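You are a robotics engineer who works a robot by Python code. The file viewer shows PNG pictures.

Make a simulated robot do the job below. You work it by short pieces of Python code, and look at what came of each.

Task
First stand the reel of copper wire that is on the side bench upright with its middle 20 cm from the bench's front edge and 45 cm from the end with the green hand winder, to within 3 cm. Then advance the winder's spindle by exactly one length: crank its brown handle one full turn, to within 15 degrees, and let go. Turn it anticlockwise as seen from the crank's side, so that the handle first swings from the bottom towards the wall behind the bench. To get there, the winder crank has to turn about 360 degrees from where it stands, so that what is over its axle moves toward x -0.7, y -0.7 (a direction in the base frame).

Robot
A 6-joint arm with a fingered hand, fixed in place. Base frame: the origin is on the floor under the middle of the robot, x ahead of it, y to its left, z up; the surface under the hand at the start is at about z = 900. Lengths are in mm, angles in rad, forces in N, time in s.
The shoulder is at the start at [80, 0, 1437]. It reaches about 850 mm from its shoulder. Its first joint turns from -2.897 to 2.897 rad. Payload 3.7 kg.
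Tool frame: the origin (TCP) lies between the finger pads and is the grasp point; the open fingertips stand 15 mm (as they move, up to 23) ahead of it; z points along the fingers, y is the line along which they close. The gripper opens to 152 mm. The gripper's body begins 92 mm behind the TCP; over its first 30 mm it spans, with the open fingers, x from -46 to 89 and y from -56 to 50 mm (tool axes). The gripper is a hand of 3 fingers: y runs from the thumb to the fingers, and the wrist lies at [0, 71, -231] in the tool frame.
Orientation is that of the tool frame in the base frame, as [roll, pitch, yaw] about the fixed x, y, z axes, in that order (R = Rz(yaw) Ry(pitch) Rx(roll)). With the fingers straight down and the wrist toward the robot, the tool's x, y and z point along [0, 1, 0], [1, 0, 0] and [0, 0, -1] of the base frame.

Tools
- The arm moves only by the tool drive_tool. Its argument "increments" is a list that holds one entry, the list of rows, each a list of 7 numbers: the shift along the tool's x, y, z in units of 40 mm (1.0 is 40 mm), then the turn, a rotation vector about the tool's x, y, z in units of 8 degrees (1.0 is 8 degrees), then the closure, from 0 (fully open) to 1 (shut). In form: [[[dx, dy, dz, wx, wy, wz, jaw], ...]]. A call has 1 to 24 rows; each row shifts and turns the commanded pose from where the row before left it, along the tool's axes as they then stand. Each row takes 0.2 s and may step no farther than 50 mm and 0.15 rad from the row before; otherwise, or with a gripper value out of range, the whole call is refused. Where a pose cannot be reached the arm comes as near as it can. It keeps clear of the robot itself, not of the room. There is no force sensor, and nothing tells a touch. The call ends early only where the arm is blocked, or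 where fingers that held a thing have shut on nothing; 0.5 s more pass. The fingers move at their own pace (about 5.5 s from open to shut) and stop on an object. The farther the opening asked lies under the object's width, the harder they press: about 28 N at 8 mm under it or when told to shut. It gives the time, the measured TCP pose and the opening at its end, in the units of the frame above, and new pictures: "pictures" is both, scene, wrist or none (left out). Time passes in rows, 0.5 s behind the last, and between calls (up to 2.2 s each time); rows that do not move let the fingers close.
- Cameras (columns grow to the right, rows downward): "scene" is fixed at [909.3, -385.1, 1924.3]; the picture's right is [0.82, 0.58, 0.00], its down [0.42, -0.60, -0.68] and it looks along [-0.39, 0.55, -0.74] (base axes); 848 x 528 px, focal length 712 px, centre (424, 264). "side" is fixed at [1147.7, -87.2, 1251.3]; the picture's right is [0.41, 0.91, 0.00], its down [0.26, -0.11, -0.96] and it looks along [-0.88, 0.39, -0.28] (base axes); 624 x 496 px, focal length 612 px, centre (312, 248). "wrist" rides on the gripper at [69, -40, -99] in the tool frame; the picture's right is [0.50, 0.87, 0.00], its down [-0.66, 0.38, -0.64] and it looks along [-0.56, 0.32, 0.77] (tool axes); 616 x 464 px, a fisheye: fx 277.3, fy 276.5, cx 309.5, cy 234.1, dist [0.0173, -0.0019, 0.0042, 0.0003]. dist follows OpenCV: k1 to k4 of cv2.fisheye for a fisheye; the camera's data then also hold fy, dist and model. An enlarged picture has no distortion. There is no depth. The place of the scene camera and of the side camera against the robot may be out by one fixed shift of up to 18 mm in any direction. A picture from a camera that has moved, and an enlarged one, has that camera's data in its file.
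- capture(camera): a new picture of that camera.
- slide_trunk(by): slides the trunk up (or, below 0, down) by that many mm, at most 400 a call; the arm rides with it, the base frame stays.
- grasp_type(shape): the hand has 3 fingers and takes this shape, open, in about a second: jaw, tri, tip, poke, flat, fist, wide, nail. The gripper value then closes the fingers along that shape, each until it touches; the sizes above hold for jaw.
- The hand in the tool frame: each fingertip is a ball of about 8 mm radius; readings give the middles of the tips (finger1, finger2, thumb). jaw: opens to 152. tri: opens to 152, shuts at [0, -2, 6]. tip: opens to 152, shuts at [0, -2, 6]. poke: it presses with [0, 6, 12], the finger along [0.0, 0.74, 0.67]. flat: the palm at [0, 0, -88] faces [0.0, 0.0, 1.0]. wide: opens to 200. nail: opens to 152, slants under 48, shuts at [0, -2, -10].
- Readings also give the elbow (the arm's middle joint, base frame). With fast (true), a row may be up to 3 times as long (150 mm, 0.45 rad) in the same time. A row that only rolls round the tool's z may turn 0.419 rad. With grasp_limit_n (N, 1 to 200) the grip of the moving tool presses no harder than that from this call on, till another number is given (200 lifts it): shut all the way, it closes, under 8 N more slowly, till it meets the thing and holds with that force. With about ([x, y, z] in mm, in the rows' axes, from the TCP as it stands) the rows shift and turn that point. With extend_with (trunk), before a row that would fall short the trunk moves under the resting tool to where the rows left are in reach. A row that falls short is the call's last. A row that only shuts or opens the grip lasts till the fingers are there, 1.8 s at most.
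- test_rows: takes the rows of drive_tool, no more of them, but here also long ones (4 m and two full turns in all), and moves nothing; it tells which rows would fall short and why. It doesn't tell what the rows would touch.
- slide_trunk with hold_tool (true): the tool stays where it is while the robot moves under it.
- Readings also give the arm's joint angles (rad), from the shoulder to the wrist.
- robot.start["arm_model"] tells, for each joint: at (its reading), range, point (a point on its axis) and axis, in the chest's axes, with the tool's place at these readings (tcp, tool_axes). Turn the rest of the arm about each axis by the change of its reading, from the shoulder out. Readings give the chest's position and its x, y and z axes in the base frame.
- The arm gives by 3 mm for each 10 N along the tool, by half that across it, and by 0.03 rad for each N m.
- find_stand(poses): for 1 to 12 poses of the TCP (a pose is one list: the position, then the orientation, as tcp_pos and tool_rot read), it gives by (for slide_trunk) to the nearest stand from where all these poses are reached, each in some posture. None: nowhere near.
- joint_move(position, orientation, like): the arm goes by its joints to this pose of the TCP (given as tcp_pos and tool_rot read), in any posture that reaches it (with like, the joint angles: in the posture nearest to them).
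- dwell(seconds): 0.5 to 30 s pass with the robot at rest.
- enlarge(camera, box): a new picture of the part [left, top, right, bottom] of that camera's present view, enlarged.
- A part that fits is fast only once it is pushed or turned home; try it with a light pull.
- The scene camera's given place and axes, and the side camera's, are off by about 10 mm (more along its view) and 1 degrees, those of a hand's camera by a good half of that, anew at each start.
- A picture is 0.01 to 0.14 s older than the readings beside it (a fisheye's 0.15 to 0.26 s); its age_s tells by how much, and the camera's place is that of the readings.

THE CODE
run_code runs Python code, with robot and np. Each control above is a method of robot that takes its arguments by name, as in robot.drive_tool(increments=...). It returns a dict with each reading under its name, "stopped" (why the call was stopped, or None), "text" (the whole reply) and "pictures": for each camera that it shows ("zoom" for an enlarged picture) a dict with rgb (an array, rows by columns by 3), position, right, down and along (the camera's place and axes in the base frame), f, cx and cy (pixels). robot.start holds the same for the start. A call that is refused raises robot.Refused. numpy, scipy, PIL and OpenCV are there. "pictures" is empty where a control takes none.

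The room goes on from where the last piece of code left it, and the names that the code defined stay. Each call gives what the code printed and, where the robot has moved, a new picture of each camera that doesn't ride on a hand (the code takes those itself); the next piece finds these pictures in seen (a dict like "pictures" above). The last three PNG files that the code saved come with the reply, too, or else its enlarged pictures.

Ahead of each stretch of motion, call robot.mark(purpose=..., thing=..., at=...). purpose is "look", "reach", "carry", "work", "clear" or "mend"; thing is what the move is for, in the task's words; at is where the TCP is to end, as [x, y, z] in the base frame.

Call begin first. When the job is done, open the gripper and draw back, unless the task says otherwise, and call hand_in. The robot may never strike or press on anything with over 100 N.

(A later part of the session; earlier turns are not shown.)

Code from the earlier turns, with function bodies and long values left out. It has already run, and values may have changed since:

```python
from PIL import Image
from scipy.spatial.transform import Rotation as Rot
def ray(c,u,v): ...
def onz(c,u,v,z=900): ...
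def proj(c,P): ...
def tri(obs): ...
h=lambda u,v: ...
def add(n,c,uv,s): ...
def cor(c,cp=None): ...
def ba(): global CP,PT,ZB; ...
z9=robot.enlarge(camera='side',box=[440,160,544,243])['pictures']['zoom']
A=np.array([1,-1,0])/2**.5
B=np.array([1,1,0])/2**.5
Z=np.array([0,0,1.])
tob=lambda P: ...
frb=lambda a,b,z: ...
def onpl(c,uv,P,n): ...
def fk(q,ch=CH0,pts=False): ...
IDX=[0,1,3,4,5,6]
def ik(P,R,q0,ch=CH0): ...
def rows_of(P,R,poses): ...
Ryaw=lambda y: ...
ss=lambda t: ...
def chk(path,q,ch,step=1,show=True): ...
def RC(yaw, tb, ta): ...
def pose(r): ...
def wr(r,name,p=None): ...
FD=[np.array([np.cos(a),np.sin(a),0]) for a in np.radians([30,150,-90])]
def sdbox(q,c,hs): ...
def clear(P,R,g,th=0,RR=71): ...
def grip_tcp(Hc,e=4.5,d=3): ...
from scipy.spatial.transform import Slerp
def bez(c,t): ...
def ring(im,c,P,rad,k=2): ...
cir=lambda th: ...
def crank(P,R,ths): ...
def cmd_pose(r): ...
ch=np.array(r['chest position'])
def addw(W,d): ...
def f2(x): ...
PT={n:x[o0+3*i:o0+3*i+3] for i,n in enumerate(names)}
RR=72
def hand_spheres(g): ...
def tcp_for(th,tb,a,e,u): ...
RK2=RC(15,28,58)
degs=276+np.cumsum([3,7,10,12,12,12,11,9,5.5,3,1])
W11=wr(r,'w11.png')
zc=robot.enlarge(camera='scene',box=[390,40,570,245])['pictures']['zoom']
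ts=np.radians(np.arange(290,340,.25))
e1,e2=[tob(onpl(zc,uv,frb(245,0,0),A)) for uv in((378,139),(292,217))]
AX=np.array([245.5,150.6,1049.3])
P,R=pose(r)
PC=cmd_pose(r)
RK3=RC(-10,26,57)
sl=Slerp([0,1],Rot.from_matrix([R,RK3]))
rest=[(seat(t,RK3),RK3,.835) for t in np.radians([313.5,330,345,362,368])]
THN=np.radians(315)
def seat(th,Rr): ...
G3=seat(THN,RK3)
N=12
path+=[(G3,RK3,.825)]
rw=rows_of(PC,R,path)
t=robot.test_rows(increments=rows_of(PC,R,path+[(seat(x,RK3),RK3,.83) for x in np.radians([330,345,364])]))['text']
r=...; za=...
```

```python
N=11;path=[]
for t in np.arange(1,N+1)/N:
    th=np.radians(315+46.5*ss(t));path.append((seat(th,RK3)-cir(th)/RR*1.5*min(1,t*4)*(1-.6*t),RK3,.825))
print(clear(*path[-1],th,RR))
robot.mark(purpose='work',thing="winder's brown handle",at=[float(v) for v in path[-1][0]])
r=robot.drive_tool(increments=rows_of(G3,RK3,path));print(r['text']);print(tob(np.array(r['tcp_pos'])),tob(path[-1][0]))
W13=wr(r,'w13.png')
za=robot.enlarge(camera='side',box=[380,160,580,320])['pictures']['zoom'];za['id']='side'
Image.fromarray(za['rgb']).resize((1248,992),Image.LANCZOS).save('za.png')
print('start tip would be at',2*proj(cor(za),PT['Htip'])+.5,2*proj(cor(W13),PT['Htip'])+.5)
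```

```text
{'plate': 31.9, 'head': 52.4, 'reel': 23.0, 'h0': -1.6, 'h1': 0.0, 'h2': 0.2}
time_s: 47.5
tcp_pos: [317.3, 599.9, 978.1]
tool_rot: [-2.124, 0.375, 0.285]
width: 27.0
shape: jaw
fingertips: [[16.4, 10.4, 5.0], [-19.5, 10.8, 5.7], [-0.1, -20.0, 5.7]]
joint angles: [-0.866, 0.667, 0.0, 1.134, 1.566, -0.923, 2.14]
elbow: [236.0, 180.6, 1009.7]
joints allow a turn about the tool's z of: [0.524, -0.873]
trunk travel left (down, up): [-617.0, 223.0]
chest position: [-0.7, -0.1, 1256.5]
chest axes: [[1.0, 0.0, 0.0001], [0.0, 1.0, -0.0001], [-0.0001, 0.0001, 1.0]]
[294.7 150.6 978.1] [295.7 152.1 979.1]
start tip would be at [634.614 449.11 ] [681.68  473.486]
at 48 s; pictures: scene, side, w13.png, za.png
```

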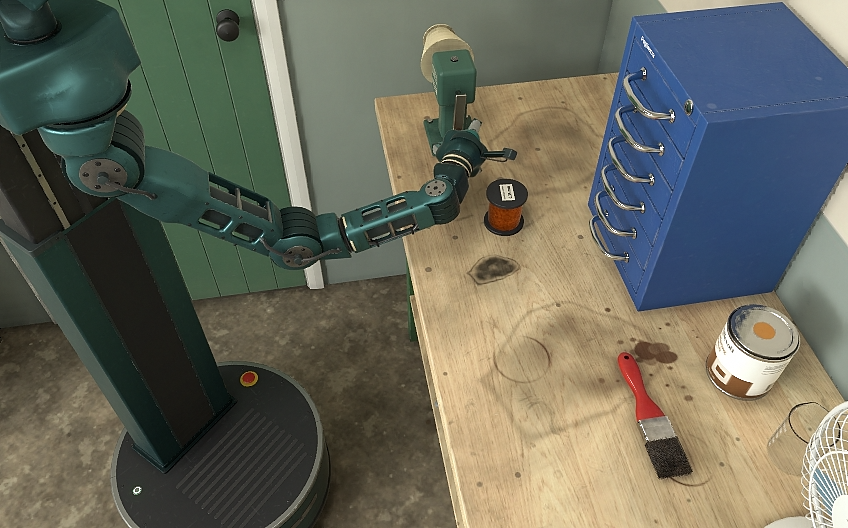

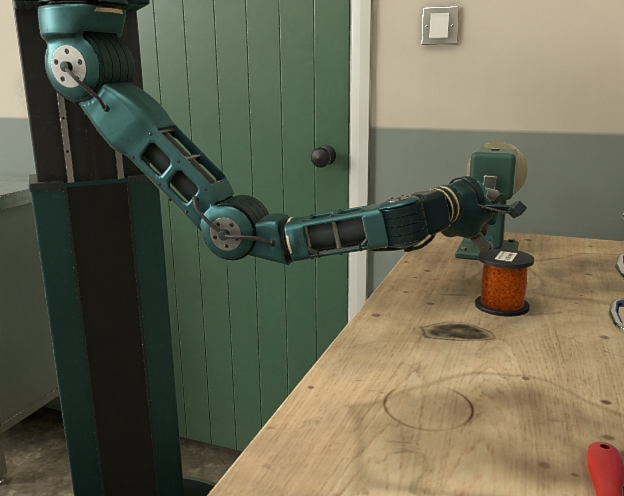

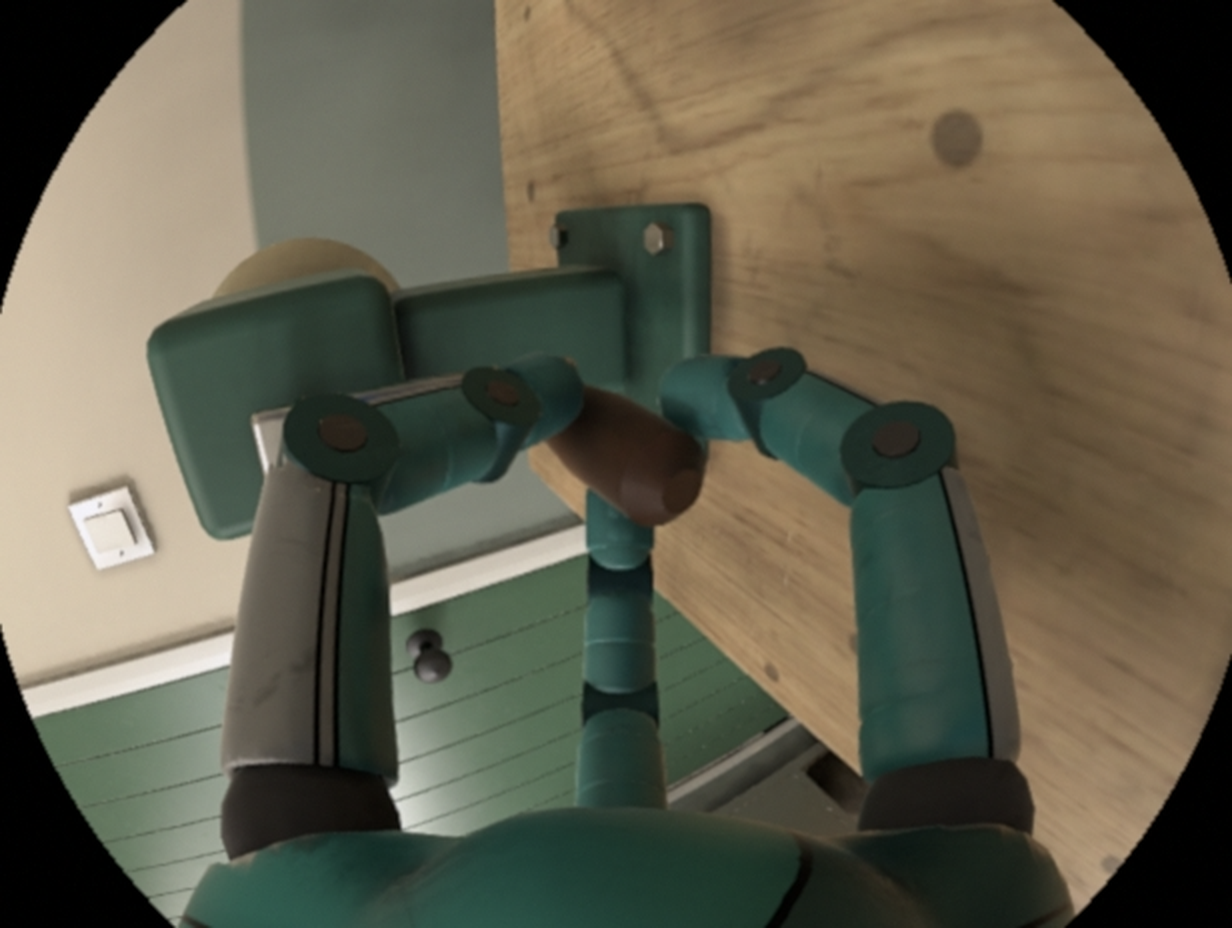

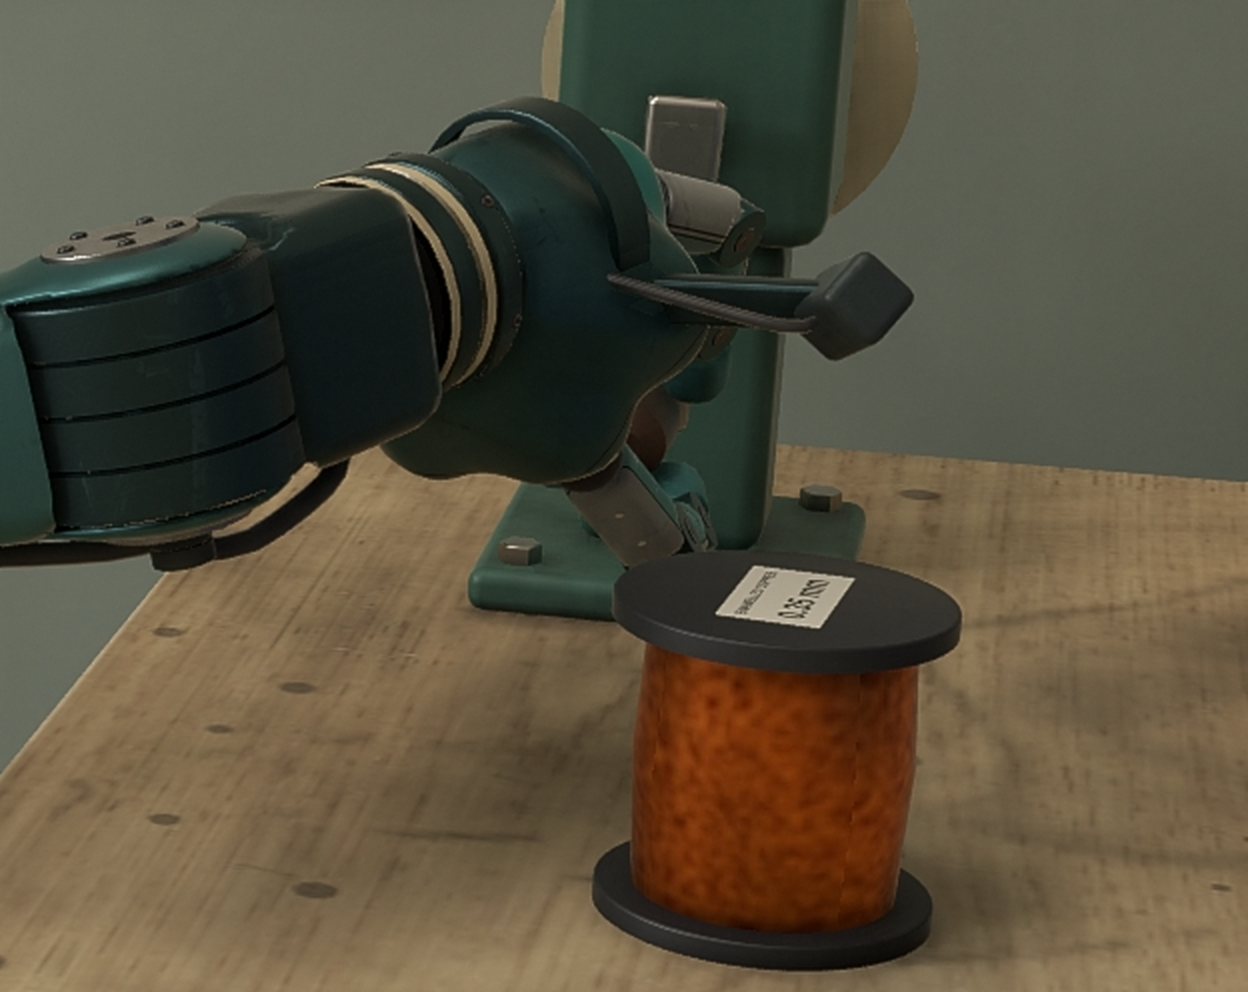

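```python
PC=path[-1][0];END=frb(385,70,1090);N=14
out=[(PC,RK3,.58)]
for t in np.arange(1,N+1)/N:
    out.append((bez([PC,PC+A*60-B*16+Z*20,END],ss(t)),RK3,max(0,.58*(1-t))))
o=chk(out,r['joint angles'],ch,show=False);ok=True
for (p,rr,g),(q,e) in zip(out,o):
    S=hand_spheres(g);low=((S[:,:3]@rr.T+p)[:,2]-S[:,3]).min();d=clear(p,rr,g,np.radians(358),RR);d2=clear(p,rr,.58,np.radians(358),RR)
    print(tob(p),round(e,1),q[IDX].round(2),round(low),d);ok&=min(*d.values(),*d2.values())>8 and low>908 and e<1
rw=rows_of(PC,RK3,out);t=robot.test_rows(increments=rw)['text'];print(ok,t)
if ok and t.startswith('every'):
    robot.mark(purpose='clear',thing="winder's brown handle",at=[float(v) for v in END])
    r=robot.drive_tool(increments=rw);print(r['text'])
    za=robot.enlarge(camera='side',box=[440,160,544,243])['pictures']['zoom'];za['id']='side'
    Image.fromarray(np.hstack([z9['rgb'],za['rgb']])).save('za.png')
    zc=robot.enlarge(camera='scene',box=[390,40,570,245])['pictures']['zoom'];zc['id']='scene'
    Image.fromarray(zc['rgb']).save('zc.png')
```

```text
[295.7 152.1 979.1] 0.0 [-0.86  0.67  1.13  1.57 -0.93  2.13] 940 {'plate': 28.8, 'head': 46.0, 'reel': 23.0, 'h0': 17.2, 'h1': 14.0, 'h2': 21.0}
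[297.4 151.6 979.7] 0.0 [-0.86  0.67  1.14  1.57 -0.93  2.14] 939 {'plate': 29.9, 'head': 46.8, 'reel': 22.9, 'h0': 19.8, 'h1': 17.4, 'h2': 24.1}
[302.2 150.1 981.5] 0.0 [-0.85  0.66  1.15  1.56 -0.94  2.15] 938 {'plate': 33.5, 'head': 50.6, 'reel': 21.9, 'h0': 22.0, 'h1': 21.7, 'h2': 27.2}
[309.4 147.6 984.8] 0.0 [-0.84  0.65  1.18  1.55 -0.95  2.18] 939 {'plate': 39.0, 'head': 56.8, 'reel': 17.9, 'h0': 24.8, 'h1': 27.5, 'h2': 31.6}
[318.3 143.8 989.8] 0.0 [-0.82  0.64  1.23  1.53 -0.97  2.22] 942 {'plate': 46.0, 'head': 64.7, 'reel': 13.7, 'h0': 29.5, 'h1': 34.9, 'h2': 37.5}
[328.1 138.5 996.8] 0.0 [-0.8   0.63  1.28  1.51 -0.99  2.26] 947 {'plate': 54.0, 'head': 73.5, 'reel': 9.8, 'h0': 34.8, 'h1': 44.5, 'h2': 45.2}
[ 338.2  131.7 1005.8] 0.0 [-0.78  0.61  1.34  1.49 -1.02  2.32] 953 {'plate': 62.6, 'head': 82.6, 'reel': 8.0, 'h0': 42.0, 'h1': 56.7, 'h2': 55.3}
[ 348.   123.6 1016.8] 0.0 [-0.76  0.6   1.41  1.47 -1.04  2.38] 962 {'plate': 71.5, 'head': 91.5, 'reel': 13.5, 'h0': 51.5, 'h1': 72.1, 'h2': 68.4}
[ 357.2  114.3 1029.4] 0.0 [-0.74  0.58  1.49  1.44 -1.07  2.45] 973 {'plate': 81.1, 'head': 99.6, 'reel': 22.6, 'h0': 62.3, 'h1': 89.9, 'h2': 84.3}
[ 365.3  104.3 1043. ] 0.0 [-0.72  0.57  1.57  1.42 -1.09  2.52] 984 {'plate': 92.0, 'head': 106.8, 'reel': 31.6, 'h0': 73.4, 'h1': 108.8, 'h2': 101.8}
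[ 372.2   94.2 1056.7] 0.0 [-0.7   0.57  1.64  1.4  -1.12  2.59] 995 {'plate': 103.8, 'head': 113.4, 'reel': 42.0, 'h0': 85.2, 'h1': 127.8, 'h2': 119.6}
[ 377.7   84.9 1069.5] 0.0 [-0.69  0.56  1.7   1.38 -1.14  2.65] 1006 {'plate': 115.7, 'head': 120.3, 'reel': 51.2, 'h0': 96.5, 'h1': 145.6, 'h2': 136.3}
[ 381.7   77.2 1080.1] 0.0 [-0.68  0.56  1.75  1.36 -1.16  2.7 ] 1014 {'plate': 126.2, 'head': 126.6, 'reel': 59.2, 'h0': 106.2, 'h1': 160.6, 'h2': 150.6}
[ 384.1   71.9 1087.4] 0.0 [-0.67  0.56  1.78  1.36 -1.17  2.74] 1019 {'plate': 133.7, 'head': 131.3, 'reel': 64.3, 'h0': 112.9, 'h1': 171.4, 'h2': 160.8}
[ 385.   70. 1090.] 0.0 [-0.67  0.56  1.79  1.35 -1.17  2.75] 1020 {'plate': 136.8, 'head': 133.2, 'reel': 64.4, 'h0': 115.4, 'h1': 176.7, 'h2': 165.7}
False every row is in reach
fingertips at the last pose, as now bent (base frame): [[335.0, 481.0, 1073.0], [302.0, 472.0, 1086.0], [324.0, 495.0, 1103.0]]
at 48 s; pictures: scene, side
```

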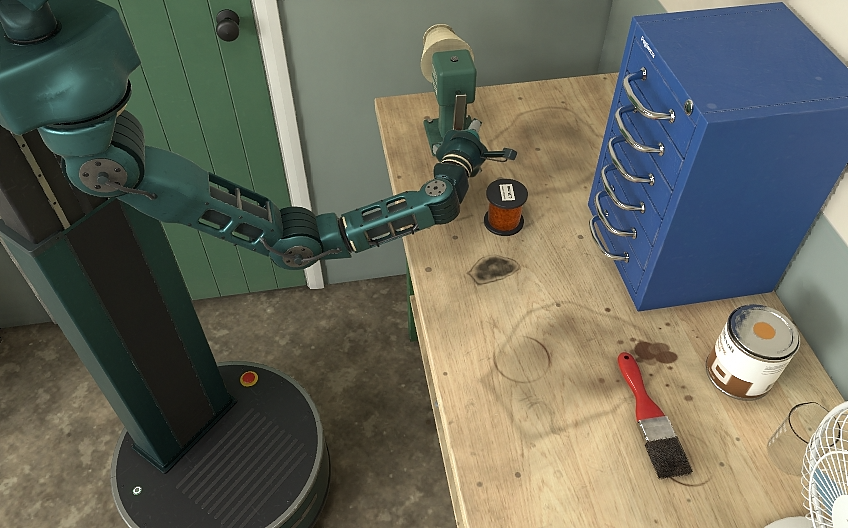

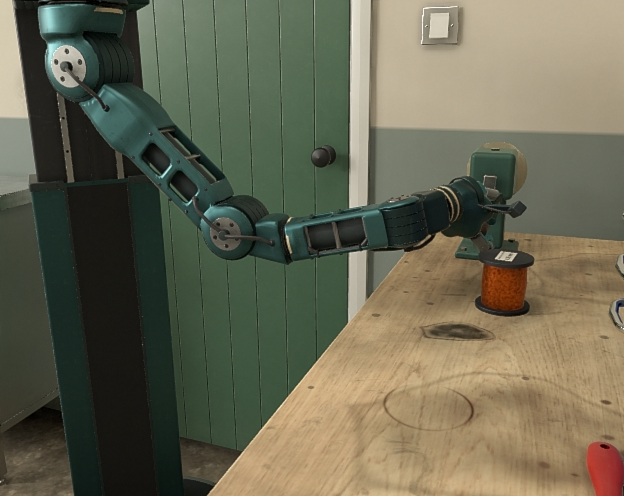

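```python
END=frb(365,60,1090)
out=[(PC,RK3,.58)]
for t in np.arange(1,N+1)/N:
    out.append((bez([PC,PC+A*42-B*26+Z*26,END],ss(t)),RK3,max(0,.58*(1-t))))
o=chk(out,r['joint angles'],ch,show=False);ok=True
for (p,rr,g),(q,e) in zip(out,o):
    S=hand_spheres(g);low=((S[:,:3]@rr.T+p)[:,2]-S[:,3]).min();d=clear(p,rr,g,np.radians(358),RR);d2=clear(p,rr,.58,np.radians(358),RR)
    print(tob(p),round(e,1),round(low),d['reel'],min(*d.values(),*d2.values()));ok&=min(*d.values(),*d2.values())>8 and d['reel']>16 and low>908 and e<1
rw=rows_of(PC,RK3,out);t=robot.test_rows(increments=rw)['text'];print(ok,t)
if ok and t.startswith('every'):
    robot.mark(purpose='clear',thing="winder's brown handle",at=[float(v) for v in END])
    r=robot.drive_tool(increments=rw);print(r['text'])
    za=robot.enlarge(camera='side',box=[440,160,544,243])['pictures']['zoom'];za['id']='side'
    Image.fromarray(np.hstack([z9['rgb'],za['rgb']])).save('za.png')
    zc=robot.enlarge(camera='scene',box=[390,40,570,245])['pictures']['zoom'];zc['id']='scene'
    Image.fromarray(zc['rgb']).save('zc.png')
    print('reel, if label is at (495,392):',tob(onz(cor(zc),495,392,979.6))-tob(PT['Kcorner']))
```

```text
[295.7 152.1 979.1] 0.0 940 23.0 14.0
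[296.9 151.3 979.8] 0.0 939 23.5 14.6
[300.3 149.1 982.1] 0.0 939 24.2 14.4
[305.4 145.4 986. ] 0.0 940 22.5 11.2
[311.8 140.2 991.7] 0.0 944 21.0 10.2
[318.9 133.5 999.2] 0.0 949 19.8 11.1
[ 326.5  125.4 1008.7] 0.0 956 20.2 17.9
[ 334.   116.1 1019.8] 0.0 965 26.1 26.1
[ 341.2  105.8 1032.3] 0.0 975 36.6 36.6
[ 347.8   95.1 1045.5] 0.0 986 47.1 47.1
[ 353.6   84.6 1058.6] 0.0 997 57.2 57.2
[ 358.3   75.  1070.8] 0.0 1007 66.7 66.7
[ 361.9   67.2 1080.8] 0.0 1015 73.5 73.5
[ 364.2   61.9 1087.5] 0.0 1019 77.4 77.4
[ 365.   60. 1090.] 0.0 1020 77.1 77.1
True every row is in reach
fingertips at the last pose, as now bent (base frame): [[314.0, 488.0, 1073.0], [280.0, 479.0, 1086.0], [303.0, 502.0, 1103.0]]
time_s: 51.6
tcp_pos: [302.6, 485.5, 1090.9]
tool_rot: [-2.124, 0.375, 0.284]
width: 150.7
shape: jaw
fingertips: [[74.0, 41.8, 5.0], [-73.6, 41.6, 6.6], [0.1, -84.3, 5.8]]
joint angles: [-0.714, 0.534, 0.0, 1.855, 1.299, -1.147, 2.796]
elbow: [233.3, 133.9, 979.5]
joints allow a turn about the tool's z of: [0.175, -1.571]
trunk travel left (down, up): [-617.0, 223.0]
chest position: [-0.5, -0.1, 1256.5]
chest axes: [[1.0, 0.0, -0.0001], [0.0, 1.0, -0.0001], [0.0001, 0.0001, 1.0]]
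reel, if label is at (495,392): [451.5 201.3  79.5]
at 52 s; pictures: scene, side, za.png, zc.png
```

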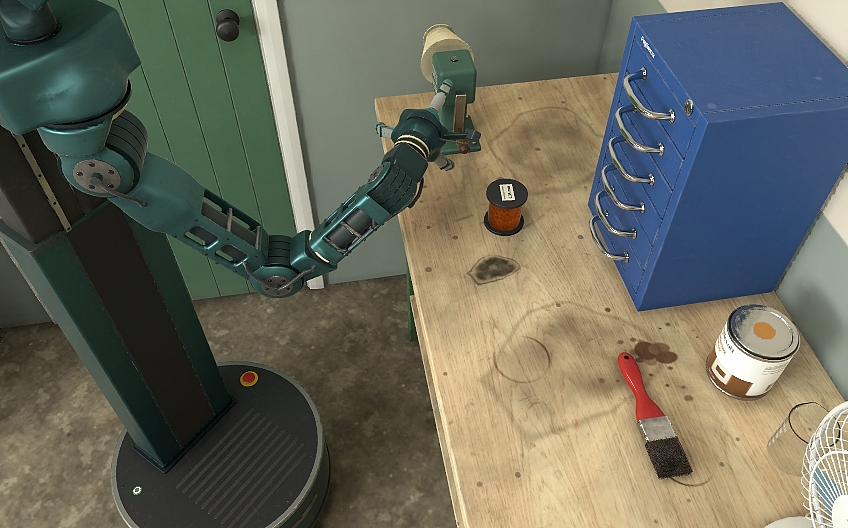

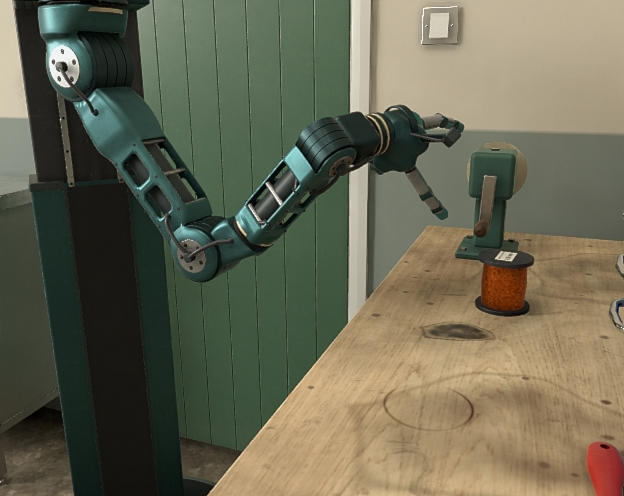

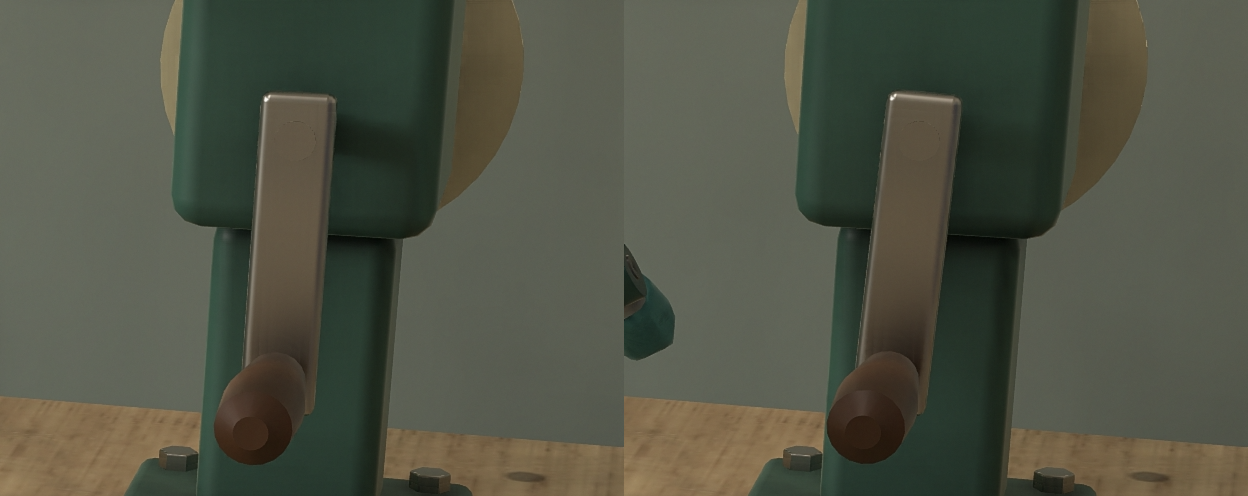

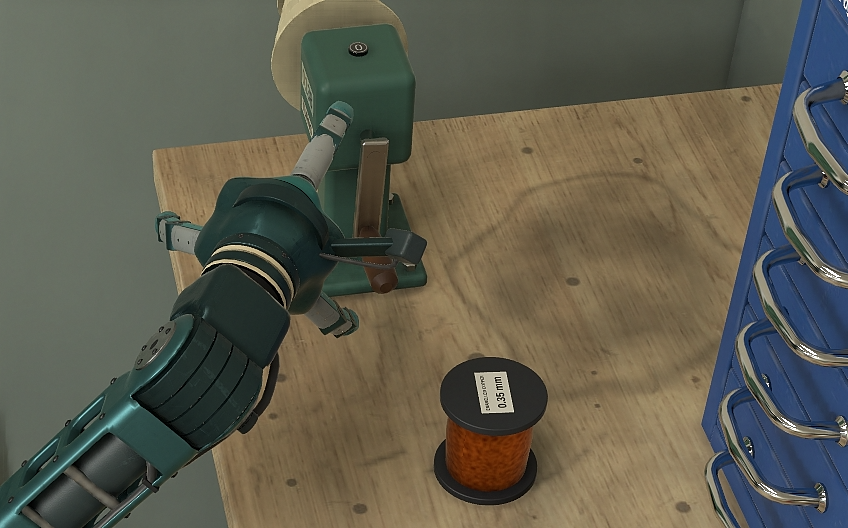

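Request:
hand_in()

```text
Handed in.
```

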